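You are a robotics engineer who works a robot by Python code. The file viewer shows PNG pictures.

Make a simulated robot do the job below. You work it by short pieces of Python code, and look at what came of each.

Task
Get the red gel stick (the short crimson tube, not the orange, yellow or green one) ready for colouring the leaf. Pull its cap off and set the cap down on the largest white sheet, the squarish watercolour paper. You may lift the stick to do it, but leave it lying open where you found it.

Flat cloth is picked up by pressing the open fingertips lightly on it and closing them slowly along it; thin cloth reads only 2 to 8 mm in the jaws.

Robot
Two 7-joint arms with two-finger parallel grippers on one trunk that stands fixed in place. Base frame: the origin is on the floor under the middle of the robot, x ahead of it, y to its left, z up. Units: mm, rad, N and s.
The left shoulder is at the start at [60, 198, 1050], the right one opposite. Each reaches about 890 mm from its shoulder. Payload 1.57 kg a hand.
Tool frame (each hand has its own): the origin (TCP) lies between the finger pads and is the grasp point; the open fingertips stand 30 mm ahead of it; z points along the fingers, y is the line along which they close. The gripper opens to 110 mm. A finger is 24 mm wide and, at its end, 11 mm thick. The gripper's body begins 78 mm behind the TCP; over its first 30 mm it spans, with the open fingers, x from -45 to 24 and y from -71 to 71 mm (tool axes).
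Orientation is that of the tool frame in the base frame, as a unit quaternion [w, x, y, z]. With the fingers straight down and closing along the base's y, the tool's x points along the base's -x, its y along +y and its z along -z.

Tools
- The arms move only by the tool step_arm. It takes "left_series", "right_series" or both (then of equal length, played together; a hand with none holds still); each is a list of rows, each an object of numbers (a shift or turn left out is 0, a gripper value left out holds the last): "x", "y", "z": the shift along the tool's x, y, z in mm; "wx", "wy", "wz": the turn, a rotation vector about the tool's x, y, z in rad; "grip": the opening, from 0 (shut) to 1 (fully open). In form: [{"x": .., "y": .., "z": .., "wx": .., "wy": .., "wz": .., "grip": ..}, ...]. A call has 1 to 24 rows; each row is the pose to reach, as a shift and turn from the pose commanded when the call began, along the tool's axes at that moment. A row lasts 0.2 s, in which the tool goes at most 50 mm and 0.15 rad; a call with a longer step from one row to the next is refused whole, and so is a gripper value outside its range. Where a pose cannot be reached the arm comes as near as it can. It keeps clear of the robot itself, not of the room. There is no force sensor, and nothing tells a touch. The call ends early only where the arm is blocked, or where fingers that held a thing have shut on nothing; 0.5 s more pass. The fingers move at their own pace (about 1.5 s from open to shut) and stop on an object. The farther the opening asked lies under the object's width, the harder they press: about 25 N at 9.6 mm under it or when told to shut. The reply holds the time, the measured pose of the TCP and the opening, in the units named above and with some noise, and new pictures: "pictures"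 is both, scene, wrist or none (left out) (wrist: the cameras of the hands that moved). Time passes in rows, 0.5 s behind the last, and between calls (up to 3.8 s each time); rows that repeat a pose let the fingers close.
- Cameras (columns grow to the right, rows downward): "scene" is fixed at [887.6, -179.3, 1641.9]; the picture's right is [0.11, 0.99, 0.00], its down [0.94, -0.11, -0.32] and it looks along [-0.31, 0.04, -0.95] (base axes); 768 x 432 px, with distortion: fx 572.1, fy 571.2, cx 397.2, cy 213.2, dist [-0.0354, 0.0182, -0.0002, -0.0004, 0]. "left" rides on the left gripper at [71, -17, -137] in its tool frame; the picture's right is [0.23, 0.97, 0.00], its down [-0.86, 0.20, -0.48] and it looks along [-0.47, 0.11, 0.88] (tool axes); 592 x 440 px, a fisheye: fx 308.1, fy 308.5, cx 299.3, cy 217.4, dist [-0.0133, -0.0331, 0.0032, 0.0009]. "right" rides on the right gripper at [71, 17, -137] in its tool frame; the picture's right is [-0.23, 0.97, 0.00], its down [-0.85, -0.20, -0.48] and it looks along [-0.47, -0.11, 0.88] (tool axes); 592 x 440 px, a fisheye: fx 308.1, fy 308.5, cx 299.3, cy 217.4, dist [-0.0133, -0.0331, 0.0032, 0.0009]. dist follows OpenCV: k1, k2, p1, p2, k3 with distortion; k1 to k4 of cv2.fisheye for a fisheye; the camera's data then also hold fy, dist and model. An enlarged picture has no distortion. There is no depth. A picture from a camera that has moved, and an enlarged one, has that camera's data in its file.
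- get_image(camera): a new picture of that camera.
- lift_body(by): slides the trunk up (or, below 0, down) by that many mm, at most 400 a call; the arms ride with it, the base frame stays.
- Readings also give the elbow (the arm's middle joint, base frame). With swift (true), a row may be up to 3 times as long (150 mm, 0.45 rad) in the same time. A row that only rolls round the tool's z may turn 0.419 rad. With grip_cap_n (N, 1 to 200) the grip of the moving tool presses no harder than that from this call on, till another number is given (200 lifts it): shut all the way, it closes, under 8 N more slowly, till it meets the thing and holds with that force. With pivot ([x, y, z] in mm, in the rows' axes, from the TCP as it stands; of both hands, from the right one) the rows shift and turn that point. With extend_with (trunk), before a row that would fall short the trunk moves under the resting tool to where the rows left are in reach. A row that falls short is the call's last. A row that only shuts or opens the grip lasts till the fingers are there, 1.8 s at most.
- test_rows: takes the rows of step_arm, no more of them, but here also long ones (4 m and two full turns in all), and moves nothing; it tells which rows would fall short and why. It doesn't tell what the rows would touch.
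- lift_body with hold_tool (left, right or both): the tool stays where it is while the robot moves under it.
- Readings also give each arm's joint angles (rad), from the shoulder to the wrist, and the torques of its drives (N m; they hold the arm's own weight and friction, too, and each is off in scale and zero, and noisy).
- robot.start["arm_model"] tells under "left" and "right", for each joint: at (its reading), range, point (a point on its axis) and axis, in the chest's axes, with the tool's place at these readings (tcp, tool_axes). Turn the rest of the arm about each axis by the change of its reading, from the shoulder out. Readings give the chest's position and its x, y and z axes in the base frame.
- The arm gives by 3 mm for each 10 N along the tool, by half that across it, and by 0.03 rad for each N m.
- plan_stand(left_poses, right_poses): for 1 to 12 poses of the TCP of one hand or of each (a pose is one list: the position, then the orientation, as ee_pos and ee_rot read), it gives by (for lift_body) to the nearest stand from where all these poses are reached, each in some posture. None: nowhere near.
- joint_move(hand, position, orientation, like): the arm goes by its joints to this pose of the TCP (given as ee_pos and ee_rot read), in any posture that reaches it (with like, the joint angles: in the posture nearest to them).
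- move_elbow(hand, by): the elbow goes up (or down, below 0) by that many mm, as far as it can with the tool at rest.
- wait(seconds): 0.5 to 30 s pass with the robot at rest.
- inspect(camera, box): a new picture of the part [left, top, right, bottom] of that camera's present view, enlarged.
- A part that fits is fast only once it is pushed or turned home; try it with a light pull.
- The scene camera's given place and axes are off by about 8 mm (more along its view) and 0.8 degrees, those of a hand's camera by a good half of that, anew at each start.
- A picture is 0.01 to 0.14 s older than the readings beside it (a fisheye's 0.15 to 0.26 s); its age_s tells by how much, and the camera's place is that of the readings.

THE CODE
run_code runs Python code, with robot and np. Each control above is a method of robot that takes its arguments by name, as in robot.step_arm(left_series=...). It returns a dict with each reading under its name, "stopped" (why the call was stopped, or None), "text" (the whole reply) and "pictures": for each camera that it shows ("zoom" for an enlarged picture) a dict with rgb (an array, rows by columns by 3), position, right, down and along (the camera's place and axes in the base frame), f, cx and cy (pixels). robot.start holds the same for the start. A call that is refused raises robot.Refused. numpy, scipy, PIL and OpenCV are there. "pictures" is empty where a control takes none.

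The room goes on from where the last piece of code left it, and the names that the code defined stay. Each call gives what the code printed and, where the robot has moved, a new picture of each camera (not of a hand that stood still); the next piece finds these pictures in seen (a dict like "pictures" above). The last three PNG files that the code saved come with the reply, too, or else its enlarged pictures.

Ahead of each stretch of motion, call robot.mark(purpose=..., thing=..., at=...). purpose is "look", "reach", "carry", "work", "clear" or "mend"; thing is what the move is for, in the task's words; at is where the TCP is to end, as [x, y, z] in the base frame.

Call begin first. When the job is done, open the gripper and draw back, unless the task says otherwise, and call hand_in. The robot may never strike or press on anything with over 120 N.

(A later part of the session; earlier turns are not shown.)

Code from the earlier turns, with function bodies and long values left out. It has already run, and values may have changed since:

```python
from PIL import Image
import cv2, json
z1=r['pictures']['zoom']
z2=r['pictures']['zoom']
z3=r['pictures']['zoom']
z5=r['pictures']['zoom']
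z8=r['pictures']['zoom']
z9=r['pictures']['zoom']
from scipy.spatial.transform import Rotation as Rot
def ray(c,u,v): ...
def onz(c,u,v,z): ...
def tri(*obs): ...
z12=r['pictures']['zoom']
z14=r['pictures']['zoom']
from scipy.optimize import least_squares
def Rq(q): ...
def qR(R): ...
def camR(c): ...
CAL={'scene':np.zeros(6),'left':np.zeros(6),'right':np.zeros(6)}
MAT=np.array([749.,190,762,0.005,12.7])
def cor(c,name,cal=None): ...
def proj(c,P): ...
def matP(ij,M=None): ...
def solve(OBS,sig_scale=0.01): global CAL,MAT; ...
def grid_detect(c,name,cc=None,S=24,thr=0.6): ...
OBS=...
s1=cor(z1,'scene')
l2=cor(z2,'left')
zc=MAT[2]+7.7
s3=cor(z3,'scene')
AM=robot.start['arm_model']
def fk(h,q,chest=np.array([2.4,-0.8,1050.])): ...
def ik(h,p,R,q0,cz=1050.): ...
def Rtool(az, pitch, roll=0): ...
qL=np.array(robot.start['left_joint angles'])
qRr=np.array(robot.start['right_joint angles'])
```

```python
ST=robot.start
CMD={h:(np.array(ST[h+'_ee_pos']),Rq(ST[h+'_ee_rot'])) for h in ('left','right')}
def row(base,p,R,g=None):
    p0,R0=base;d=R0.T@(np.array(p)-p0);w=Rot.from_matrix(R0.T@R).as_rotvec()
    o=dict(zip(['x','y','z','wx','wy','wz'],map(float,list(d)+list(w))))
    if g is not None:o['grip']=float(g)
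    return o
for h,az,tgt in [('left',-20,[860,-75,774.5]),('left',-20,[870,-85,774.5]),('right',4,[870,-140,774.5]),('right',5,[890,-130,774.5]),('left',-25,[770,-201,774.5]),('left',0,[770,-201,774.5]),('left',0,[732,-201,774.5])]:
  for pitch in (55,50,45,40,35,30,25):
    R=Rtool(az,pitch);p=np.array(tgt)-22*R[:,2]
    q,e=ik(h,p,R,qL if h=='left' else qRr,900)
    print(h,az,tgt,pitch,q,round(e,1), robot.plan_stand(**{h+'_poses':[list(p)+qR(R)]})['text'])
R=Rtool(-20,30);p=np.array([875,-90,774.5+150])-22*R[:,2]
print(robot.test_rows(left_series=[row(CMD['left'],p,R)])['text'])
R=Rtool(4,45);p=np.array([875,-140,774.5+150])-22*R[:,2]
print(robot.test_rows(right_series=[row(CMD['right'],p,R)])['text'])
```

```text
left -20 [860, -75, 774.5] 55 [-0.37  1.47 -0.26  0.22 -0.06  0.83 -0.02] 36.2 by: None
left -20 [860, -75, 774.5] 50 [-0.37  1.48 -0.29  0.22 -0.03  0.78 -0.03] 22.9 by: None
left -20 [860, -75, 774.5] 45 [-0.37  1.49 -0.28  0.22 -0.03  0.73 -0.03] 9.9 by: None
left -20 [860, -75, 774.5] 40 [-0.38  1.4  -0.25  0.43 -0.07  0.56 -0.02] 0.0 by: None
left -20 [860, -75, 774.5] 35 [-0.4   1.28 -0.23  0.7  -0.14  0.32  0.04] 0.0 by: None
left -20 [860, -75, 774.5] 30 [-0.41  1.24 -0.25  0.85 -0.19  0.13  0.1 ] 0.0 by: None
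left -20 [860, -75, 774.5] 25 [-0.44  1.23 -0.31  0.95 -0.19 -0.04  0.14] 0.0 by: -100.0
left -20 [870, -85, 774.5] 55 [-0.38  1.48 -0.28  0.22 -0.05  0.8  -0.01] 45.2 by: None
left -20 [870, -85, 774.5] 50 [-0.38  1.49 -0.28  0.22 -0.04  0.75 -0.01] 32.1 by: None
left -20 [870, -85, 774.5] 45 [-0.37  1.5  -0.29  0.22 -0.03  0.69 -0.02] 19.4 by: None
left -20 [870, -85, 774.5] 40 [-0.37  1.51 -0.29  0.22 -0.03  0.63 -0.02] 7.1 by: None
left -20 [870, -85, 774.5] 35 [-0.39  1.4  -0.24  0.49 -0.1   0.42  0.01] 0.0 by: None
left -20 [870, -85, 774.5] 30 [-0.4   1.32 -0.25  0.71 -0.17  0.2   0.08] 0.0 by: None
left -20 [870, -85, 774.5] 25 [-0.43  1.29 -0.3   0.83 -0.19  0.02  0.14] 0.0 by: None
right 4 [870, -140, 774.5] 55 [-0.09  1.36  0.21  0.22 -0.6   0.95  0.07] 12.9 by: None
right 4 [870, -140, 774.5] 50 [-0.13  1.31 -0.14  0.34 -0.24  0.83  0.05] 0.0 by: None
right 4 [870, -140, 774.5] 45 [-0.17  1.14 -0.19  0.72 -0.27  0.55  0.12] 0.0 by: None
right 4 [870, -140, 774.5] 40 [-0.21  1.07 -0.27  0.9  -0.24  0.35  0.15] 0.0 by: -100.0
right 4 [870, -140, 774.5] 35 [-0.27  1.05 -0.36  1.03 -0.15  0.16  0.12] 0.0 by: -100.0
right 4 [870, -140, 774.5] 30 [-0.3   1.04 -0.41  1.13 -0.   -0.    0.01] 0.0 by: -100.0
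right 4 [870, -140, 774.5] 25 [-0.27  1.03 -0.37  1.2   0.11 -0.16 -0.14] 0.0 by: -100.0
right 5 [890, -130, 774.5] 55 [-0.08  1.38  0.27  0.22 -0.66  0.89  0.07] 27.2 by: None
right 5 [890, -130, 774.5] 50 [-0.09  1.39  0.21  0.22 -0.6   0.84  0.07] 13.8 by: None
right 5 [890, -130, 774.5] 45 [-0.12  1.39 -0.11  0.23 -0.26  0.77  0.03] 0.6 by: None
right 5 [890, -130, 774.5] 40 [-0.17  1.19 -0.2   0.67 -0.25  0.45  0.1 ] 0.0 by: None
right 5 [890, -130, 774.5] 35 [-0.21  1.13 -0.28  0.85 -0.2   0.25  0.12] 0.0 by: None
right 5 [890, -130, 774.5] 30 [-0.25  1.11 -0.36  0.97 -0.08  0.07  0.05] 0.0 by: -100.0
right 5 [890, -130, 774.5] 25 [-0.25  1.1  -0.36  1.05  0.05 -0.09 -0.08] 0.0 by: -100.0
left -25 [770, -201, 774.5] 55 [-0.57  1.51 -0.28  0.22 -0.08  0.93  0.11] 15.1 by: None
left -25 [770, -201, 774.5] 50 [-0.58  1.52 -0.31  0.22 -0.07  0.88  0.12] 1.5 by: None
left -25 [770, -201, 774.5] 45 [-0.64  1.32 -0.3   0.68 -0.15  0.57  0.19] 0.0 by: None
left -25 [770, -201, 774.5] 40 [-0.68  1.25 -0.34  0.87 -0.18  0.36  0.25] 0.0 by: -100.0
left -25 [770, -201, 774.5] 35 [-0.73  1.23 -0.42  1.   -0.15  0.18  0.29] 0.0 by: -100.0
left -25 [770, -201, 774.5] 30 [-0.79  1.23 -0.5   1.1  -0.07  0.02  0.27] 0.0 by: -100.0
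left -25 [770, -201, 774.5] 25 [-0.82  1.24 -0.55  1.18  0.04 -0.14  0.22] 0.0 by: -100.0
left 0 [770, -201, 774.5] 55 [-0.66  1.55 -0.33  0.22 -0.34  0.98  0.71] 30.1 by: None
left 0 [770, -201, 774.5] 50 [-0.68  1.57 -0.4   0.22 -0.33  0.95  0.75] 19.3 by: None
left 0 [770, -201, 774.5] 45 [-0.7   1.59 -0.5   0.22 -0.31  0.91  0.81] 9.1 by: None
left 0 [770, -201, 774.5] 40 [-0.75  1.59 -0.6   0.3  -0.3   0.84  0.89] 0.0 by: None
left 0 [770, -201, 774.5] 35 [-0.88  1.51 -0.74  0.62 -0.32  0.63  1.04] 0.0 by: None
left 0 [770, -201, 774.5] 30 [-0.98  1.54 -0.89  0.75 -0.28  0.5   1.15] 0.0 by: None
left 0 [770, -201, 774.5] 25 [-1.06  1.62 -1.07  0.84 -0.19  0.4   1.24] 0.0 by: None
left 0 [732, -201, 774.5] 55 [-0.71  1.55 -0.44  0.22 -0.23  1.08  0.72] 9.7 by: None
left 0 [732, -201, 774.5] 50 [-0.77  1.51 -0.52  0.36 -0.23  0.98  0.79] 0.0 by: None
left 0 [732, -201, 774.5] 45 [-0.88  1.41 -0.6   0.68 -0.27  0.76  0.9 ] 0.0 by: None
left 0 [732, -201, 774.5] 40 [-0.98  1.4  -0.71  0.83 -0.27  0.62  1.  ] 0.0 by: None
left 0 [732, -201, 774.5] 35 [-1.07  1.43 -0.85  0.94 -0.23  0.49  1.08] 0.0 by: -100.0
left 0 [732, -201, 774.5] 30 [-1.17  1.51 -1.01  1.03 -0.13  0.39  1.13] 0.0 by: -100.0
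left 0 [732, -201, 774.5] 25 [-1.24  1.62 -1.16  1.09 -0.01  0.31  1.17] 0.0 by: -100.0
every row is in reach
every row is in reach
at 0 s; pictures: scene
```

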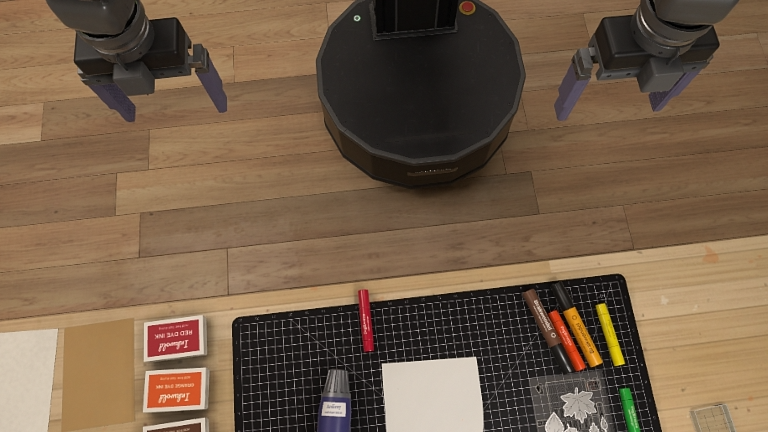

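```python
def toolcam(c,pose):
    p,R=pose;c2=dict(c);c2['position']=R.T@(np.array(c['position'])-p)
    for k in ('right','down','along'):c2[k]=R.T@np.array(c[k])
    return c2
def onplane(c,u,v,n,d0):
    o,d=ray(c,u,v);n=np.array(n,float);return o+d*(d0-n@o)/(n@d)
def save(c,name,gamma=1.0):
    Image.fromarray((255*(c['rgb']/255.)**gamma).astype(np.uint8)).save(name)
f1=robot.inspect(camera='left',box=[372,190,432,250])['pictures']['zoom']
f2=robot.inspect(camera='left',box=[165,148,225,208])['pictures']['zoom']
f3=robot.inspect(camera='right',box=[372,140,432,200])['pictures']['zoom']
f4=robot.inspect(camera='right',box=[168,182,228,242])['pictures']['zoom']
im=np.vstack([np.hstack([f2['rgb'],f1['rgb']]),np.hstack([f4['rgb'],f3['rgb']])])
save({'rgb':im},'fing.png',0.6)
f5=robot.inspect(camera='scene',box=[620,60,720,125])['pictures']['zoom'];save(f5,'f5.png',0.7)
f6=robot.inspect(camera='scene',box=[70,65,170,130])['pictures']['zoom'];save(f6,'f6.png',0.6)
```

```text
at 0 s; pictures: fing.png, f5.png, f6.png
```

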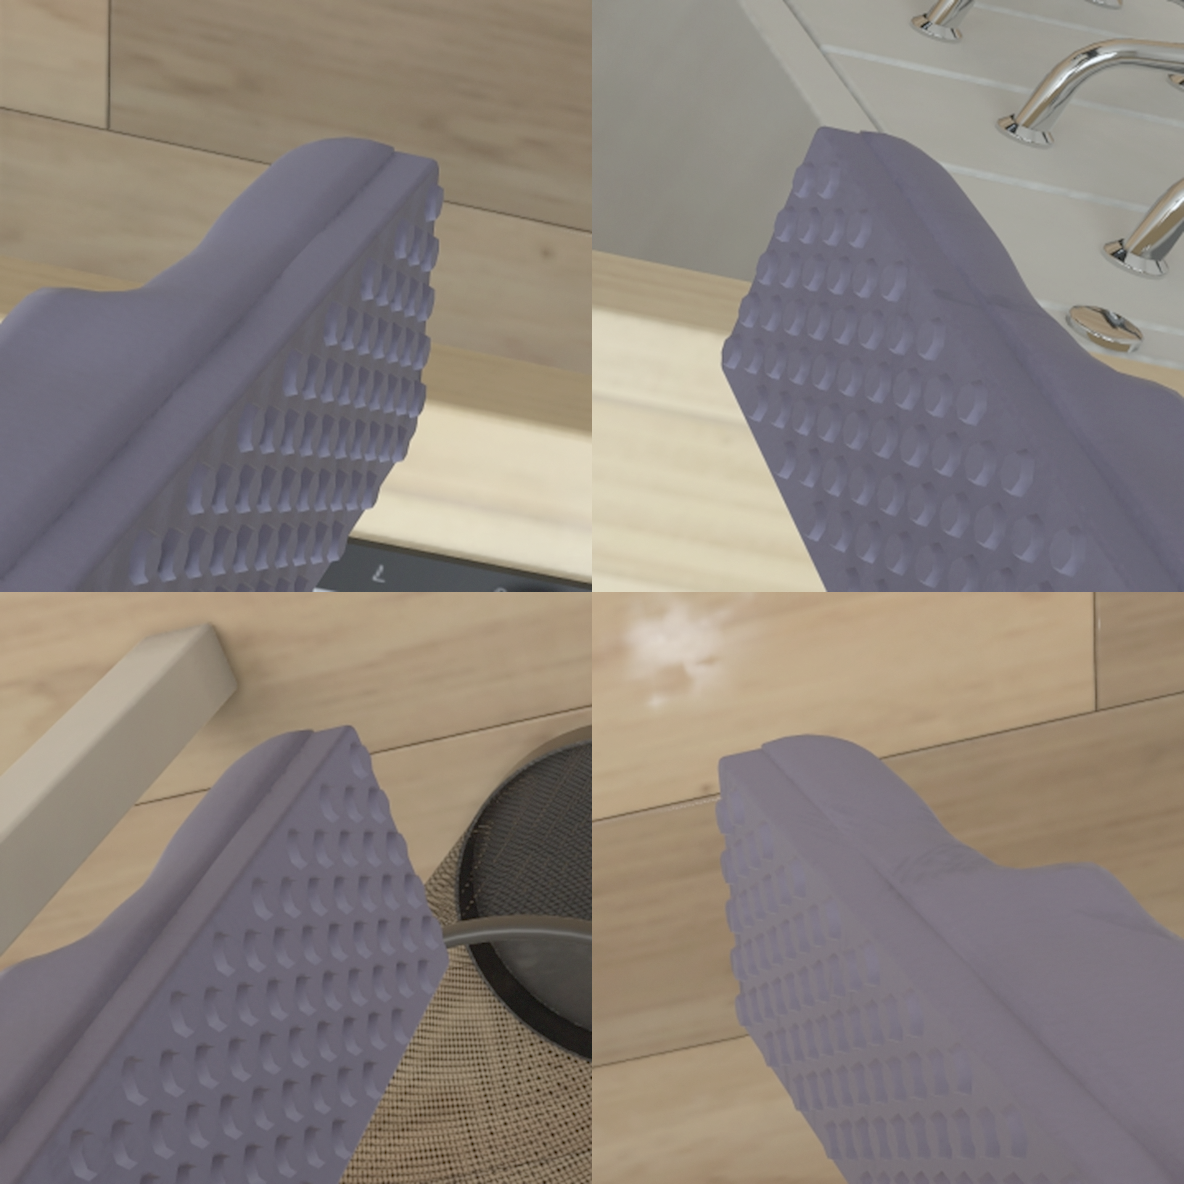

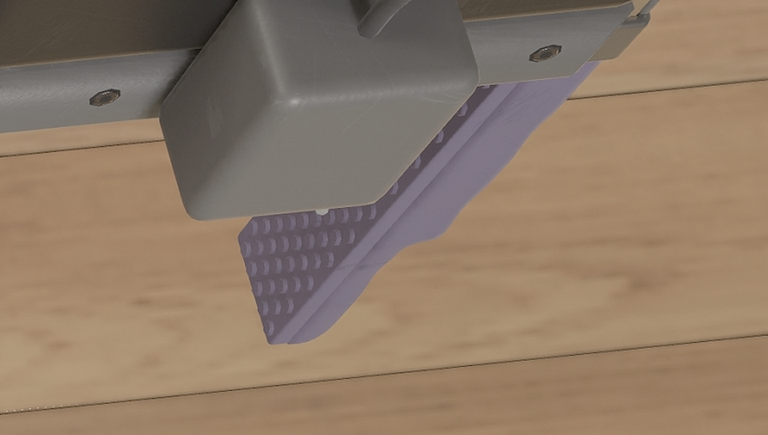

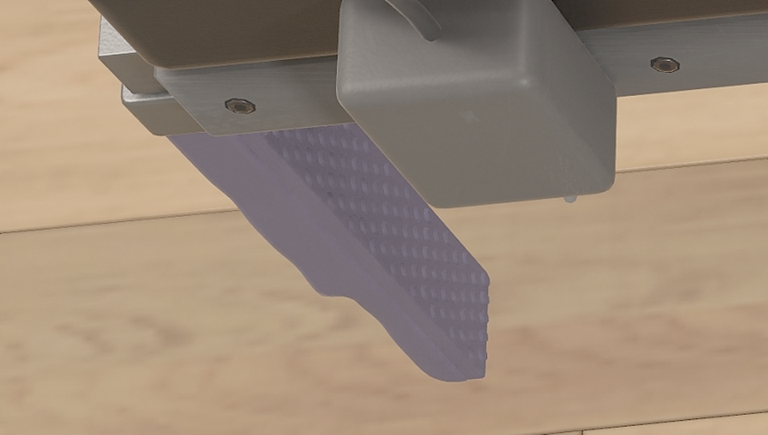

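```python
FING=[('left',f2,-1,(439,160),None),('left',f1,1,(817-592,127),(721-592,366)),('right',f4,-1,(352,725-592),(450,958-592)),('right',f3,1,(719-592,757-592),None)]
for h,c,s,a,b in FING:
    for cc in (c,cor(c,h)):
        tc=toolcam(cc,CMD[h]);print(h,s,tc['position'],onplane(tc,*a,[0,0,1],30),None if b is None else onplane(tc,*b,[0,0,1],30), onplane(tc,*a,[0,s,0],55))
tc=toolcam(cor(f5,'scene'),CMD['left']);print([onplane(tc,*a,[0,0,1],30) for a in [(238,236),(270,344)]])
print('box',[onplane(tc,*a,[1,0,0],-45) for a in [(195,219),(375,203),(285,100),(478,80)]])
tc=toolcam(cor(f6,'scene'),CMD['right']);print([onplane(tc,*a,[0,0,1],30) for a in [(489,273),(486,377)]])
print('box',[onplane(tc,*a,[1,0,0],-45) for a in [(436,207),(614,188),(338,95),(527,82)]])
print(proj(cor(ST['pictures']['scene'],'scene'),[ST['pictures']['left']['position'],ST['pictures']['right']['position']]))
```

```text
left -1 [  70.5  -16.1 -139.4] [  7.66 -54.57  30.  ] None [  6.95 -55.    31.91]
left -1 [  71.1   -17.3  -140.41] [  7.69 -55.8   30.  ] None [  9.01 -55.    26.46]
left 1 [  70.5  -16.1 -139.4] [ 8.17 59.46 30.  ] [-15.79  59.9   30.  ] [11.84 55.   20.01]
left 1 [  71.1   -17.3  -140.41] [ 7.64 59.05 30.  ] [-16.53  59.43  30.  ] [11.01 55.   20.95]
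right -1 [  70.87   14.57 -136.33] [ 14.04 -58.26  30.  ] [ -8.39 -58.25  30.  ] [ 16.59 -55.    22.55]
right -1 [  70.87   14.57 -136.33] [ 14.04 -58.27  30.  ] [ -8.39 -58.26  30.  ] [ 16.6  -55.    22.53]
right 1 [  70.87   14.57 -136.33] [13.88 49.85 30.  ] None [ 5.55 55.   54.3 ]
right 1 [  70.87   14.57 -136.33] [13.88 49.85 30.  ] None [ 5.56 55.   54.27]
[array([12.32, 59.64, 30.  ]), array([-11.14,  59.8 ,  30.  ])]
box [array([-45.  , -12.28, -85.62]), array([-45.  ,  17.04, -85.02]), array([ -45.  ,  -12.95, -119.65]), array([ -45.  ,   16.35, -119.97])]
[array([ 10.95, -57.54,  30.  ]), array([-12.67, -57.37,  30.  ])]
box [array([-45.  , -15.87, -83.39]), array([-45.  ,  14.19, -83.93]), array([ -45.  ,  -15.94, -118.36]), array([ -45.  ,   13.49, -116.97])]
[[630.93 -33.49]
 [138.67 -23.24]]
at 0 s; pictures: none, as the robot has not moved
```

```python
# finger corner observations: (camera name, picture, hand pose, sx, sy, gap, uv)
P0={h:CMD[h] for h in CMD}
FO=[('left',f2,P0['left'],1,-1,110,(439,160)),('left',f1,P0['left'],1,1,110,(225,127)),('left',f1,P0['left'],-1,1,110,(129,366)),
    ('right',f4,P0['right'],1,-1,110,(352,133)),('right',f4,P0['right'],-1,-1,110,(450,366)),('right',f3,P0['right'],1,1,110,(127,165)),
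    ('scene',f5,P0['left'],1,1,110,(238,236)),('scene',f5,P0['left'],-1,1,110,(270,344)),('scene',f6,P0['right'],1,-1,110,(489,273)),('scene',f6,P0['right'],-1,-1,110,(486,377))]
FP=np.array([12.,0.5])
def solve(OBS,sig_scale=0.01):
    global MAT,CAL,FP
    def un(x): return x[:5],{'scene':x[5:11],'left':x[11:17],'right':x[17:23]},x[23:25]
    def fres(cal,fp):
        out=[]
        for name,c,(p,R),sx,sy,gap,uv in FO:
            P=p+R@np.array([sx*fp[0],sy*(gap/2+fp[1]),30.]);cc=cor(c,name,cal)
            out.append((proj(cc,P)[0]-uv)*((P-cc['position'])@cc['along'])/cc['f']/(0.6 if name=='scene' else 0.25))
        return out
    def res(x):
        M,cal,fp=un(x); out=fres(cal,fp)
        for name,c,ij,uv in OBS:
            cc=cor(c,name,cal);P=matP(ij,M);d=np.linalg.norm(P-cc['position'],axis=1).mean()
            out.append(((proj(cc,P)-np.array(uv))*d/cc['f']/0.3*min(1,np.sqrt(10/len(ij)))).ravel())
        for n,(sp,sr) in {'scene':(np.array([6,6,10]),0.010),'left':(np.array([3,3,6]),0.006),'right':(np.array([3,3,6]),0.006)}.items():
            out.append(cal[n][:3]/sp);out.append(cal[n][3:]/sr)
        out.append([(M[4]-12.7)/sig_scale,(fp[0]-12)/0.5,(fp[1]-0.5)/0.5])
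        return np.concatenate(out)
    s=least_squares(res,np.concatenate([MAT,CAL['scene'],CAL['left'],CAL['right'],FP]),loss='soft_l1',x_scale='jac')
    MAT,CAL,FP=un(s.x)
    print('MAT',MAT.round(4).tolist(),FP,'cost',round(s.cost,1));print({k:(v[:3].round(1).tolist(),np.degrees(v[3:]).round(2).tolist()) for k,v in CAL.items()})
    for name,c,ij,uv in OBS: print(name,len(ij),np.sqrt(np.mean((proj(cor(c,name),matP(ij))-np.array(uv))**2)).round(2),end='; ')
    print('\nfing',np.concatenate(fres(CAL,FP)))
solve(OBS,1);solve(OBS)

BOX=[((-25,25),(-72,72),(-125,-78)),((-46,-20),(-18,18),(-122,-82)),((30,92),(-40,40),(-160,-118)),((-40,40),(-40,40),(-280,-125))]
def boxes(gap):
    g=gap/2
    return BOX+[((-12,12),(g,g+11),(0,30)),((-12,12),(-g-11,-g),(0,30)),((-12,12),(g,g+17),(-78,0)),((-12,12),(-g-17,-g),(-78,0))]
def cloud(gap,only=None):
    P=[]
    for b in (boxes(gap) if only is None else boxes(gap)[only]):
        ax=[np.linspace(*r,max(2,int((r[1]-r[0])/8)+1)) for r in b];G=np.stack(np.meshgrid(*ax),-1).reshape(-1,3)
        lo,hi=np.array(b).T;P.append(G[((G==lo)|(G==hi)).sum(1)>=2])
    return np.vstack(P)
def dist_boxes(P,pose,bx):
    Q=(P-pose[0])@pose[1];d=1e9
    for b in bx:
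        lo,hi=np.array(b).T;e=np.maximum(lo-Q,Q-hi);d=min(d,(np.linalg.norm(np.maximum(e,0),axis=1)+np.minimum(e.max(1),0)).min())
    return d
def clear(pa,ga,pb,gb):
    b=min(dist_boxes(cloud(ga)@pa[1].T+pa[0],pb,BOX),dist_boxes(cloud(gb)@pb[1].T+pb[0],pa,BOX))
    f=min(dist_boxes(cloud(ga,slice(4,8))@pa[1].T+pa[0],pb,boxes(gb)[4:]),dist_boxes(cloud(gb,slice(4,8))@pb[1].T+pb[0],pa,boxes(ga)[4:]))
    return round(b,1),round(f,1)
Rx=lambda a:Rot.from_euler('x',a,degrees=True).as_matrix()
# stick frame: origin at the cap seam, x towards the knob
Rr_s=Rtool(0,68);pr_s=np.array([30,0,0])-Rr_s@np.array([4,0,26.])
opts={'L':(Rtool(0,33),np.array([-13,0,0]),np.array([8,0,24.])),
      'U2':(Rtool(0,58,180),np.array([-22,0,0]),np.array([0,0,18.])),
      'U1':(Rtool(0,58),np.array([-22,0,0]),np.array([0,0,18.]))}
for k,(R,c,g) in opts.items():
    for phi in (80,90,100,110,120,140,160,180):
        Rl=Rx(-phi)@R;print(k,phi,clear((pr_s,Rr_s),16,(c-Rl@g,Rl),34),end=' | ')
    print()
```

```text
MAT [745.8122, 191.6079, 761.5966, -0.0006, 12.6922] [11.69  0.73] cost 8.7
{'scene': ([6.0, 2.0, 9.4], [0.29, 0.22, -0.04]), 'left': ([-1.4, -4.9, 2.1], [-0.15, -0.07, 0.38]), 'right': ([4.4, 1.7, -4.9], [-0.1, 0.12, -0.09])}
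scene 83 0.12; scene 80 0.11; scene 73 0.18; scene 23 0.1; left 151 0.17; left 71 0.1; left 19 0.1; 
fing [-0.1   0.9   0.58 -0.21 -0.53 -0.62 -0.03 -0.33  0.12  0.48 -0.02 -0.08
  0.09  0.   -0.01  0.19  0.11 -0.13 -0.08 -0.19]
MAT [745.9528, 191.6697, 761.4027, -0.0007, 12.6983] [11.69  0.75] cost 8.8
{'scene': ([5.8, 1.6, 9.3], [0.25, 0.22, -0.04]), 'left': ([-1.4, -4.9, 2.1], [-0.16, -0.07, 0.38]), 'right': ([4.4, 1.7, -4.9], [-0.1, 0.12, -0.09])}
scene 83 0.12; scene 80 0.11; scene 73 0.18; scene 23 0.1; left 151 0.17; left 71 0.11; left 19 0.09; 
fing [-0.2   0.92  0.52 -0.22 -0.58 -0.63 -0.03 -0.33  0.12  0.48 -0.01 -0.08
  0.16 -0.07  0.06  0.14  0.22 -0.12  0.05 -0.17]
L 80 (np.float64(20.1), np.float64(5.9)) | L 90 (np.float64(28.7), np.float64(6.6)) | L 100 (np.float64(39.2), np.float64(7.7)) | L 110 (np.float64(52.6), np.float64(9.0)) | L 120 (np.float64(63.7), np.float64(10.6)) | L 140 (np.float64(68.0), np.float64(16.4)) | L 160 (np.float64(75.0), np.float64(19.7)) | L 180 (np.float64(84.0), np.float64(22.2)) | 
U2 80 (np.float64(23.7), np.float64(14.8)) | U2 90 (np.float64(36.4), np.float64(15.0)) | U2 100 (np.float64(53.3), np.float64(15.9)) | U2 110 (np.float64(56.7), np.float64(14.7)) | U2 120 (np.float64(56.1), np.float64(15.1)) | U2 140 (np.float64(58.0), np.float64(17.0)) | U2 160 (np.float64(63.5), np.float64(20.0)) | U2 180 (np.float64(72.1), np.float64(23.5)) | 
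U1 80 (np.float64(23.7), np.float64(14.8)) | U1 90 (np.float64(36.4), np.float64(15.0)) | U1 100 (np.float64(53.3), np.float64(15.9)) | U1 110 (np.float64(56.7), np.float64(14.7)) | U1 120 (np.float64(56.1), np.float64(15.1)) | U1 140 (np.float64(58.0), np.float64(17.0)) | U1 160 (np.float64(63.5), np.float64(20.0)) | U1 180 (np.float64(72.1), np.float64(23.5)) |
at 0 s; pictures: none, as the robot has not moved
```

```python
import time
from scipy.optimize import minimize
from scipy.spatial.transform import Slerp
_M={h:(np.array(AM[h]['point']),np.array(AM[h]['axis'])/np.linalg.norm(AM[h]['axis'],axis=1)[:,None],np.array(AM[h]['at']),np.array(AM[h]['tcp']),np.array(AM[h]['tool_axes']).T,np.array(AM[h]['range'])) for h in AM}
def fkJ(h,q,cz):
    Pn,Ax,at,tcp,TA,rg=_M[h];R=np.eye(3);t=np.array([2.4,-0.8,cz]);ps=[];as_=[]
    for i in range(7):
        ps.append(R@Pn[i]+t);as_.append(R@Ax[i]);Ri=cv2.Rodrigues(Ax[i]*(q[i]-at[i]))[0];t=R@(Pn[i]-Ri@Pn[i])+t;R=R@Ri
    P=R@tcp+t;ps=np.array(ps);as_=np.array(as_)
    return P,R@TA,np.vstack([np.cross(as_,P-ps).T,200*as_.T]),ps
def track(h,q,p,R,cz,n=12):
    q=np.array(q,float);p0,R0,_,_=fkJ(h,q,cz);w=Rot.from_matrix(R@R0.T).as_rotvec();rg=_M[h][5]
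    for s in list(np.linspace(0,1,n+1)[1:])+[1]*3:
        pt=p0+(p-p0)*s;Rt=cv2.Rodrigues(w*s)[0]@R0
        for _ in range(2):
            P,RR,J,ps=fkJ(h,q,cz);e=np.concatenate([pt-P,200*Rot.from_matrix(Rt@RR.T).as_rotvec()])
            q=np.clip(q+J.T@np.linalg.solve(J@J.T+25*np.eye(6),e),rg[:,0]+.05,rg[:,1]-.05)
    return q,round(float(np.linalg.norm(e)),1)
def ang(A,B): return np.degrees(Rot.from_matrix(A.T@B).magnitude())
def azp(R):
    z=R[:,2];az=np.degrees(np.arctan2(z[1],z[0]));p=np.degrees(-np.arcsin(z[2]));return np.array([az,p,np.degrees(Rot.from_matrix(Rtool(az,p).T@R).as_rotvec()[2])]).round(0)
CZ=930
qpick,_=track('right',qRr,np.array([762,-202,792.]),Rr_s,CZ);print(qpick)
for k,(R,c,g) in opts.items():
    Rf=Rtool(-20,32,180 if k=='U1' else 0)
    for phi in (105,-105):
        Rl=Rx(-phi)@R;pl=c-Rl@g
        def cost(w):
            S=Rot.from_rotvec(w).as_matrix()
            return 2*ang(S,np.eye(3))**2+ang(S@Rl,P0['left'][1])**2+ang(S@Rl,Rf)**2
        sols=[minimize(cost,w0) for w0 in np.vstack([np.eye(3),-np.eye(3)])];done=[]
        for s in sols:
            S=Rot.from_rotvec(s.x).as_matrix()
            if any(ang(S,D)<3 for D in done):continue
            done.append(S);o=np.array([680,-60,900.])
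            qr=track('right',qpick,o+S@pr_s,S@Rr_s,CZ);ql=track('left',qL,o+S@pl,S@Rl,CZ);qf=track('left',ql[0],np.array([875,-90,780])-20*Rf[:,2],Rf,CZ)
            print(k,phi,'rot',round(ang(S,np.eye(3))),round(ang(S@Rl,P0['left'][1])),round(ang(S@Rl,Rf)),'axis',S[:,0],'R',azp(S@Rr_s),'L',azp(S@Rl));print('    ',qr,ql,qf)
```

```text
[-0.1   1.   -0.13  0.84 -0.29  0.94  0.11]
L 105 rot 53 66 58 axis [ 0.96 -0.21 -0.19] R [58. 41. 86.] L [-43.  28. -66.]
     (array([0.13, 0.67, 0.24, 1.24, 0.3 , 0.83, 0.27]), 0.0) (array([ 0.12,  0.54,  0.47,  1.79,  0.88,  0.05, -0.41]), 0.0) (array([-0.46,  1.49, -0.62,  0.49,  0.53,  0.32, -0.25]), 0.0)
L -105 rot 53 66 58 axis [ 0.96  0.03 -0.28] R [-73.  42. -93.] L [34. 33. 68.]
     (array([ 2.2 , -0.16, -2.52,  2.52, -2.81, -0.98, -2.95]), 732.2) (array([-1.05,  1.12, -0.57,  1.07, -0.81,  1.11,  0.44]), 0.0) (array([-0.31,  1.44,  0.01,  0.49, -0.54,  0.33,  0.21]), 0.0)
U2 105 rot 64 92 41 axis [ 0.49  0.35 -0.8 ] R [-142.   59. -178.] L [-22.  16.  37.]
     (array([-2.2 , -1.42, -2.52,  2.52, -2.81, -1.36, -1.16]), 916.1) (array([-1.46,  1.29, -1.39,  1.96, -0.51, -0.69,  0.65]), 0.0) (array([-0.28,  1.45,  0.14,  0.49, -0.73,  0.34,  0.28]), 0.0)
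U2 -105 rot 68 89 59 axis [ 0.46 -0.41 -0.79] R [125.  59. 171.] L [ 12.  13. -36.]
     (array([-0.2 ,  2.01,  0.07,  0.08,  0.07,  1.36,  1.1 ]), 487.2) (array([-1.59,  1.54, -1.37,  1.73, -0.46,  0.14,  2.32]), 0.0) (array([-0.56,  1.63, -1.29,  0.49, -1.73, -0.46,  2.65]), 0.0)
U1 105 rot 33 91 87 axis [ 0.87  0.13 -0.47] R [114.  72. 113.] L [ -54.   17. -113.]
     (array([-0.21,  2.01,  0.01,  0.08, -0.02,  1.36,  0.16]), 495.5) (array([ 0.01,  0.57,  0.22,  1.78,  1.65,  0.46, -0.44]), 0.0) (array([-0.34,  1.45, -0.12,  0.5 ,  2.81, -0.31,  0.12]), 0.0)
U1 -105 rot 30 101 109 axis [ 0.88 -0.24 -0.41] R [-115.   78. -104.] L [ 44.  11. 112.]
     (array([-2.2 , -1.42, -2.52,  0.08, -2.81, -1.36,  2.95]), 637.6) (array([-1.11,  1.38, -0.7 ,  0.99, -0.97,  1.3 , -0.05]), 0.0) (array([-0.44,  1.48, -0.51,  0.49, -2.8 , -0.31, -0.18]), 0.0)
at 0 s; pictures: none, as the robot has not moved
```

```python
s1=cor(z1,'scene');zc=MAT[2]+7.85
for n,a,b in [('cap end',(326,76),(375,73)),('cap seam',(333,160),(383,157)),('knob seam',(348,317),(399,313)),('knob end',(354,369),(401,365))]:
    A=onz(s1,*a,zc);B=onz(s1,*b,zc);print(n,(A+B)/2,np.linalg.norm(A-B))
Rz=lambda a:Rot.from_euler('z',a,degrees=True).as_matrix()
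seam=np.array([744.,-203,zc])
Rr_s=Rtool(0,70); pr_s=np.array([27,0,-6.35])-Rr_s@np.array([12,0,30.])
PL=32
Rl0=Rtool(0,PL); pl0=np.array([-9,0,-6.35])-Rl0@np.array([12,0,30.])
PHI=120
Rl_s=Rx(-PHI)@Rl0; pl_s=Rx(-PHI)@pl0
S=Rz(-15)@Rx(60); o=np.array([745,-105,875.])
pick=(seam+pr_s,Rr_s); hover=(pick[0]-45*Rr_s[:,2],Rr_s)
meetR=(o+S@pr_s,S@Rr_s); meetL=(o+S@pl_s,S@Rl_s); readyL=(meetL[0]-75*meetL[1][:,2],meetL[1])
pulled=(meetL[0]-45*S[:,0],meetL[1])
Sp=Rz(-20); capc=np.array([866,-105,zc+0.5]); place=(capc+Sp@(pl0+[13.5,0,0]),Sp@Rl0)
print('clear meet',clear(meetR,16,meetL,36),'pick/ready',clear(pick,40,readyL,36),clear(hover,40,readyL,36),'meet/ready',clear(meetR,16,readyL,36))
for n,p in dict(pick=pick,meetR=meetR,meetL=meetL,readyL=readyL,place=place).items():
    print(n,p[0],azp(p[1]),'lowest body',(cloud(16,slice(0,4))@p[1].T+p[0])[:,2].min().round(1))
for cz in (950,930,900):
    q=track('right',qRr,hover[0]+[0,0,1050-cz],hover[1],1050);print(cz,q)
    for p in (pick,meetR):q=track('right',q[0],*p,cz);print(' R',q)
    q=track('left',qL,readyL[0]+[0,0,1050-cz],readyL[1],1050);print(' L',q)
    for p in (meetL,pulled,place):q=track('left',q[0],*p,cz);print(' L',q)
up=np.array([0,0,130.])
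def T(h,ps): return [row(CMD[h],p[0]+up,p[1],0.3) for p in ps]
print(robot.test_rows(right_series=T('right',[hover,pick,hover,meetR,meetR,meetR]),left_series=T('left',[readyL,readyL,readyL,readyL,meetL,pulled]))['text'])
print(robot.test_rows(left_series=T('left',[readyL,meetL,pulled,(place[0]+[0,0,30],place[1]),place]))['text'])
```

```text
cap end [ 715.87 -202.59  769.25] 15.5428940946422
cap seam [ 742.64 -202.81  769.25] 15.705224074852891
knob seam [ 791.19 -202.74  769.25] 15.749620981934564
knob end [ 806.9  -203.07  769.25] 14.434995682039673
clear meet (np.float64(63.8), np.float64(13.6)) pick/ready (np.float64(65.9), np.float64(120.6)) (np.float64(62.4), np.float64(102.4)) meet/ready (np.float64(96.5), np.float64(87.8))
pick [ 772.02 -203.    795.2 ] [ 0. 70.  0.] lowest body 859.9
meetR [ 766.25 -133.95  887.97] [52. 28. 79.] lowest body 858.0
meetL [722.3  -81.23 884.86] [-43.  15. -64.] lowest body 832.6
readyL [669.77 -31.52 904.73] [-43.  15. -64.] lowest body 852.4
place [ 852.3  -100.01  789.48] [-20.  32.   0.] lowest body 774.0
950 (array([-0.1 ,  1.  , -0.12,  0.76, -0.29,  1.06,  0.09]), 0.0)
 R (array([-0.07,  1.13, -0.11,  0.65, -0.28,  1.04,  0.08]), 0.0)
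 R (array([ 0.4 ,  0.9 ,  0.48,  1.1 ,  0.41,  0.7 , -0.09]), 0.0)
 L (array([ 0.76,  1.21,  1.29,  1.85,  0.8 , -0.34, -1.11]), 0.0)
 L (array([ 0.53,  1.31,  1.19,  1.57,  0.81, -0.29, -1.15]), 0.0)
 L (array([ 0.67,  1.33,  1.28,  1.78,  0.7 , -0.4 , -1.09]), 0.0)
 L (array([-0.17,  1.54,  0.66,  0.5 ,  1.66, -0.43, -2.61]), 0.0)
930 (array([-0.11,  1.  , -0.11,  0.71, -0.29,  1.11,  0.09]), 0.0)
 R (array([-0.08,  1.12, -0.11,  0.61, -0.28,  1.09,  0.07]), 0.0)
 R (array([ 0.37,  0.87,  0.46,  1.08,  0.41,  0.73, -0.06]), 0.0)
 L (array([ 0.73,  1.12,  1.27,  1.85,  0.83, -0.31, -1.04]), 0.0)
 L (array([ 0.5 ,  1.22,  1.15,  1.57,  0.85, -0.27, -1.09]), 0.0)
 L (array([ 0.64,  1.24,  1.26,  1.78,  0.73, -0.38, -1.03]), 0.0)
 L (array([-0.18,  1.49,  0.62,  0.51,  1.74, -0.45, -2.63]), 0.0)
900 (array([-0.12,  1.01, -0.11,  0.61, -0.28,  1.2 ,  0.07]), 0.0)
 R (array([-0.09,  1.12, -0.1 ,  0.51, -0.28,  1.18,  0.06]), 0.0)
 R (array([ 0.34,  0.84,  0.43,  1.05,  0.41,  0.77, -0.  ]), 0.0)
 L (array([ 0.5 ,  0.72,  0.89,  1.83,  2.81,  0.14, -2.65]), 2.9)
 L (array([ 0.25,  0.89,  0.73,  1.56,  2.81,  0.12, -2.64]), 0.0)
 L (array([ 0.31,  0.77,  0.74,  1.77,  2.81,  0.21, -2.6 ]), 0.1)
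 L (array([-0.37,  1.4 , -0.06,  0.51,  2.68, -0.36, -2.92]), 0.0)
every row is in reach
every row is in reach
at 0 s; pictures: scene
```

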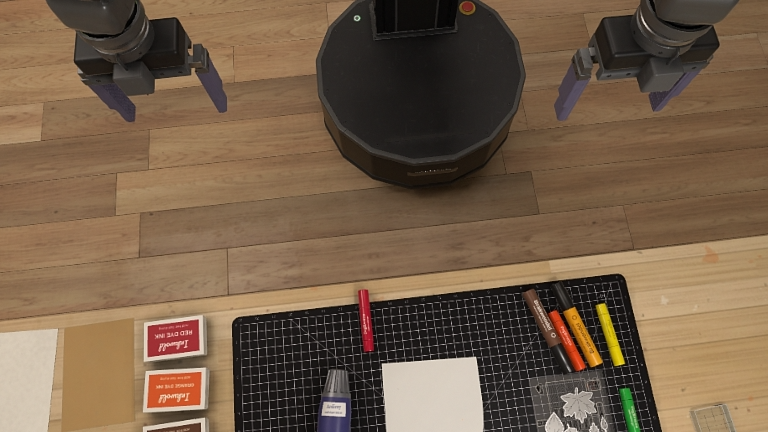

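```python
Ry=lambda a:Rot.from_euler('y',a,degrees=True).as_matrix()
seam=np.array([743.,-202.8,zc])
Rr_s=Rtool(0,68); pr_s=np.array([27,0,-6.35])-Rr_s@np.array([12,0,30.])
PHI=115
Rl_s=Rx(-PHI)@Rl0; pl_s=Rx(-PHI)@pl0
S=Rz(-20)@Ry(12)@Rx(65); o=np.array([745,-115,870.])
pick=(seam+pr_s,Rr_s); hover=(pick[0]-45*Rr_s[:,2],Rr_s)
meetR=(o+S@pr_s,S@Rr_s); meetL=(o+S@pl_s,S@Rl_s); readyL=(meetL[0]-70*meetL[1][:,2],meetL[1])
pulled=(meetL[0]-45*S[:,0],meetL[1])
print('clear meet',clear(meetR,16,meetL,36),'pick/ready',clear(pick,40,readyL,36),clear(hover,40,readyL,36),'meet/ready',clear(meetR,16,readyL,36))
for n,p in dict(pick=pick,meetR=meetR,meetL=meetL,readyL=readyL,place=place).items():
    print(n,p[0],azp(p[1]),'lowest body',(cloud(16,slice(0,4))@p[1].T+p[0])[:,2].min().round(1))
for cz in (950,):
    q=track('right',qRr,hover[0]+[0,0,1050-cz],hover[1],1050);print(cz,q)
    for p in (pick,meetR):q=track('right',q[0],*p,cz);print(' R',q)
    q=track('left',qL,readyL[0]+[0,0,1050-cz],readyL[1],1050);print(' L',q)
    for p in (meetL,pulled,place):q=track('left',q[0],*p,cz);print(' L',q)
TC={h:toolcam(ST['pictures'][h],P0[h]) for h in ('left','right')}
def view(h,pose,P): return proj(TC[h],(np.atleast_2d(P)-pose[0])@pose[1]).round(0).tolist()
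far=[(725,-685,760),(875,-685,760),(725,-840,760),(875,-840,760)];mid=[(830,-185,760),(835,-45,760),(990,-190,760),(995,-50,760)]
up=np.array([0,0,100.])
def interp(a,b,s): return (a[0]+(b[0]-a[0])*s, Rot.from_rotvec(Rot.from_matrix(b[1]@a[1].T).as_rotvec()*s).as_matrix()@a[1])
print('L ready',view('left',(readyL[0]+up,readyL[1]),far),view('left',(readyL[0]+up,readyL[1]),mid))
for s in (.5,.7,1):
    p=interp(P0['right'],(hover[0]+up,hover[1]),s);print(s,view('right',p,far),view('right',p,mid))
```

```text
clear meet (np.float64(59.0), np.float64(11.6)) pick/ready (np.float64(47.3), np.float64(104.6)) (np.float64(40.3), np.float64(80.7)) meet/ready (np.float64(86.9), np.float64(79.9))
pick [ 769.89 -202.8   795.21] [ 0. 68.  0.] lowest body 858.2
meetR [ 763.81 -146.88  875.14] [51. 27. 92.] lowest body 846.3
meetL [726.83 -92.31 888.24] [-48.  31. -61.] lowest body 863.5
readyL [686.65 -47.44 923.91] [-48.  31. -61.] lowest body 899.1
place [ 852.3  -100.01  789.48] [-20.  32.   0.] lowest body 774.0
950 (array([-0.11,  0.94, -0.12,  0.89, -0.3 ,  0.96,  0.12]), 0.0)
 R (array([-0.08,  1.06, -0.12,  0.78, -0.29,  0.94,  0.1 ]), 0.0)
 R (array([0.42, 0.9 , 0.46, 1.13, 0.47, 0.68, 0.08]), 0.0)
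 L (array([-0.07,  0.64,  0.22,  1.58,  0.72,  0.27, -0.34]), 0.0)
 L (array([-0.17,  0.85,  0.16,  1.35,  0.7 ,  0.26, -0.29]), 0.0)
 L (array([-0.07,  0.72,  0.28,  1.58,  0.73,  0.18, -0.37]), 0.0)
 L (array([-0.47,  1.53, -0.59,  0.5 ,  0.43,  0.28, -0.17]), 0.0)
L ready [[238.0, -49.0], [236.0, 2.0], [214.0, -56.0], [214.0, -13.0]] [[385.0, 103.0], [449.0, 175.0], [355.0, 163.0], [402.0, 223.0]]
0.5 [[89.0, 231.0], [134.0, 288.0], [44.0, 245.0], [85.0, 294.0]] [[410.0, 218.0], [488.0, 203.0], [404.0, 284.0], [471.0, 268.0]]
0.7 [[51.0, 208.0], [99.0, 265.0], [15.0, 225.0], [57.0, 273.0]] [[379.0, 185.0], [471.0, 170.0], [379.0, 259.0], [454.0, 244.0]]
1 [[-0.0, 182.0], [48.0, 236.0], [-23.0, 203.0], [17.0, 247.0]] [[318.0, 131.0], [437.0, 114.0], [333.0, 221.0], [424.0, 204.0]]
at 0 s; pictures: none, as the robot has not moved
```

```python
def ease(n):
    t=np.arange(1,n+1)/n; return (1-np.cos(np.pi*t))/2
def seg(a,b,n): return [interp(a,b,s) for s in ease(n)]
LAST={}
def meas(h): return (np.array(LAST[h+'_ee_pos']),Rq(LAST[h+'_ee_rot']))
def report(r):
    LAST.update({k:v for k,v in r.items() if k!='pictures'});print(r['text'])
    for h in CMD:
        m=meas(h);print(h,'err',m[0]-CMD[h][0],np.degrees(Rot.from_matrix(m[1]@CMD[h][1].T).as_rotvec()))
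def go(left=None,right=None,gl=None,gr=None,**kw):
    a={}
    for h,ps,g in (('left',left,gl),('right',right,gr)):
        if ps is not None:
            gs=g if isinstance(g,(list,tuple)) else [g]*len(ps)
            a[h+'_series']=[row(CMD[h],p[0],p[1],None if gg is None else gg/110) for p,gg in zip(ps,gs)]
    t=robot.test_rows(**a)['text']
    if 'every row is in reach' not in t: print('TEST',t);raise RuntimeError(t)
    r=robot.step_arm(**a,**kw)
    for h,ps in (('left',left),('right',right)):
        if ps is not None: CMD[h]=ps[-1]
    report(r)
    if r['stopped']: raise RuntimeError(r['stopped'])
    return r
robot.mark(purpose='reach',thing='red gel stick',at=pick[0].round(1).tolist())
go(left=seg(CMD['left'],(readyL[0]+up,readyL[1]),13),right=seg(CMD['right'],(hover[0]+up,hover[1]),13),gl=36,gr=40)
```

```text
time_s: 3.9
left_ee_pos: [687.0, -46.9, 1026.5]
left_ee_rot: [0.288, -0.092, 0.865, -0.401]
left_finger_gap: 35.8
left_joint angles: [-0.065, 0.623, 0.236, 1.585, 0.689, 0.269, -0.314]
left_joint torques: [-4.44, -18.97, 4.54, -6.75, 0.37, -0.16, 0.08]
left_elbow: [263.3, 256.3, 1273.3]
right_ee_pos: [752.8, -202.4, 937.3]
right_ee_rot: [0.191, -0.003, 0.982, -0.002]
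right_finger_gap: 39.9
right_joint angles: [-0.12, 0.913, -0.131, 0.923, -0.305, 0.944, 0.12]
right_joint torques: [-7.26, -19.48, 1.84, -7.67, 0.02, -0.45, 0.0]
right_elbow: [324.8, -227.6, 1212.2]
left joints allow a turn about the tool's z of: [4.189, -3.665]
right joints allow a turn about the tool's z of: [3.142, -3.316]
trunk travel left (down, up): [-498.0, 92.0]
chest position: [2.4, -0.4, 1049.7]
chest axes: [[1.0, 0.0, -0.0025], [0.0, 1.0, 0.0002], [0.0025, -0.0002, 1.0]]
left err [0.35 0.54 2.59] [ 0.26  0.04 -0.18]
right err [-0.23  0.4   0.36] [-0.29 -0.01  0.29]
at 4 s; pictures: scene, right, left
```

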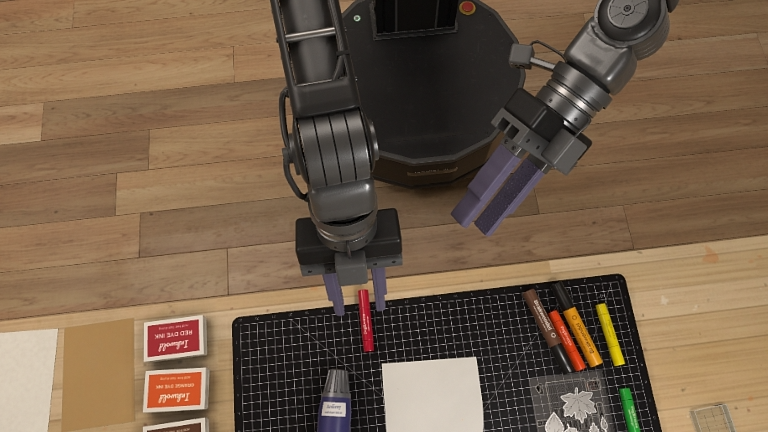

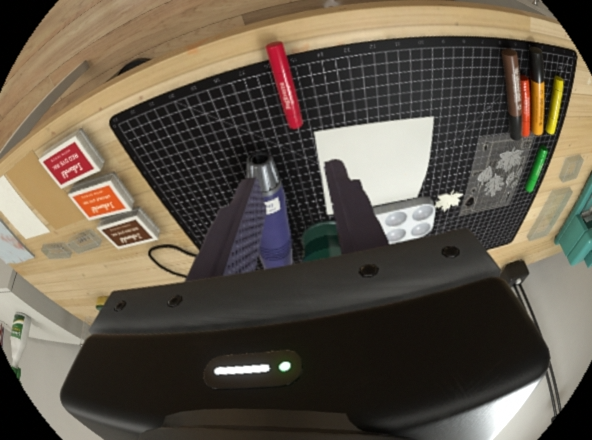

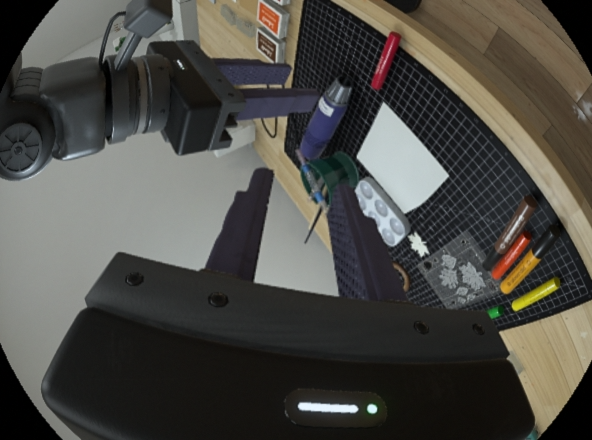

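```python
def zoom(cam,box): return robot.inspect(camera=cam,box=[int(b) for b in box])['pictures']['zoom']
for h in ('left','right'):
    tc=toolcam(seen[h],meas(h));print(h,tc['position'],TC[h]['position'],ang(camR(tc),camR(TC[h])))
a1=zoom('right',[225,25,345,145]);a2=zoom('right',[100,70,250,220]);a3=zoom('right',[380,25,530,175])
b1=zoom('left',[335,15,435,115]);b2=zoom('left',[340,90,480,230]);b3=zoom('left',[440,170,592,330])
a4=zoom('right',[0,160,80,250])
OBS0=list(OBS);OBS_prev=list(OBS)
def addobs(lst):
    global OBS
    base=list(OBS)
    for it in range(2):
        new=[(n,c,*grid_detect(c,n)) for n,c in lst];new=[x for x in new if len(x[2])>=8]
        if it==0: print('pre',[(n,len(ij),np.mean([onz(cor(c,n),*p,MAT[2]) for p in uv]-matP(ij),0).round(1).tolist()) for n,c,ij,uv in new])
        OBS=base+new;solve(OBS)
addobs([('right',a1),('right',a2),('right',a3),('left',b1),('left',b2),('left',b3)])
save(a1,'a1.png');save(b2,'b2.png');save(a4,'a4.png')
```

```text
left [  72.6   -15.85 -136.47] [  70.5  -16.1 -139.4] 0.1386973828675545
right [  72.03   16.4  -136.97] [  70.87   14.57 -136.33] 0.09590745137049696
pre [('right', 41, [4.0, 3.2, 0.0]), ('right', 44, [4.0, 2.2, 0.0]), ('right', 14, [1.4, 2.1, 0.0]), ('left', 115, [1.0, -3.9, 0.0]), ('left', 192, [1.2, -3.7, 0.0]), ('left', 144, [1.1, -3.3, 0.0])]
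MAT [748.7986, 191.4186, 764.8722, -0.0026, 12.6866] [11.64  0.88] cost 193.6
{'scene': ([4.1, -2.4, 7.4], [-0.09, 0.37, 0.03]), 'left': ([-1.2, -0.9, 1.6], [-0.18, -0.22, 0.49]), 'right': ([-1.7, -0.6, -7.1], [-0.8, 0.48, 0.34])}
scene 83 0.21; scene 80 0.21; scene 73 0.22; scene 23 0.13; left 151 0.27; left 71 0.15; left 19 0.12; right 41 0.99; right 44 0.55; right 14 2.04; left 115 0.29; left 192 0.21; left 144 0.45; 
fing [  0.14 -14.23   1.01 -16.38   0.34 -17.26  21.07   2.09  21.39   1.13
  17.23   0.72  -1.25  -0.5   -1.45  -0.42  -0.45  -0.2   -0.44  -0.3 ]
MAT [747.8177, 191.3001, 764.2449, -0.0035, 12.6939] [11.44  1.15] cost 158.4
{'scene': ([3.4, -0.8, 7.4], [0.08, 0.39, 0.08]), 'left': ([-1.1, -2.0, 0.8], [-0.16, -0.18, 0.53]), 'right': ([2.1, 2.8, -5.0], [0.19, -0.23, -0.02])}
scene 83 0.23; scene 80 0.18; scene 73 0.18; scene 23 0.13; left 151 0.21; left 71 0.1; left 19 0.11; right 55 0.26; right 118 0.22; right 121 2.1; left 115 0.35; left 193 0.24; left 146 0.48; 
fing [ -0.51  -8.45   0.11 -10.96   0.22 -13.57  13.17   0.73  12.72  -0.22
  15.04  -0.67  -0.7    0.53  -0.99  -0.06  -0.18   1.92  -0.17   1.17]
at 4 s; pictures: a1.png, b2.png, a4.png
```

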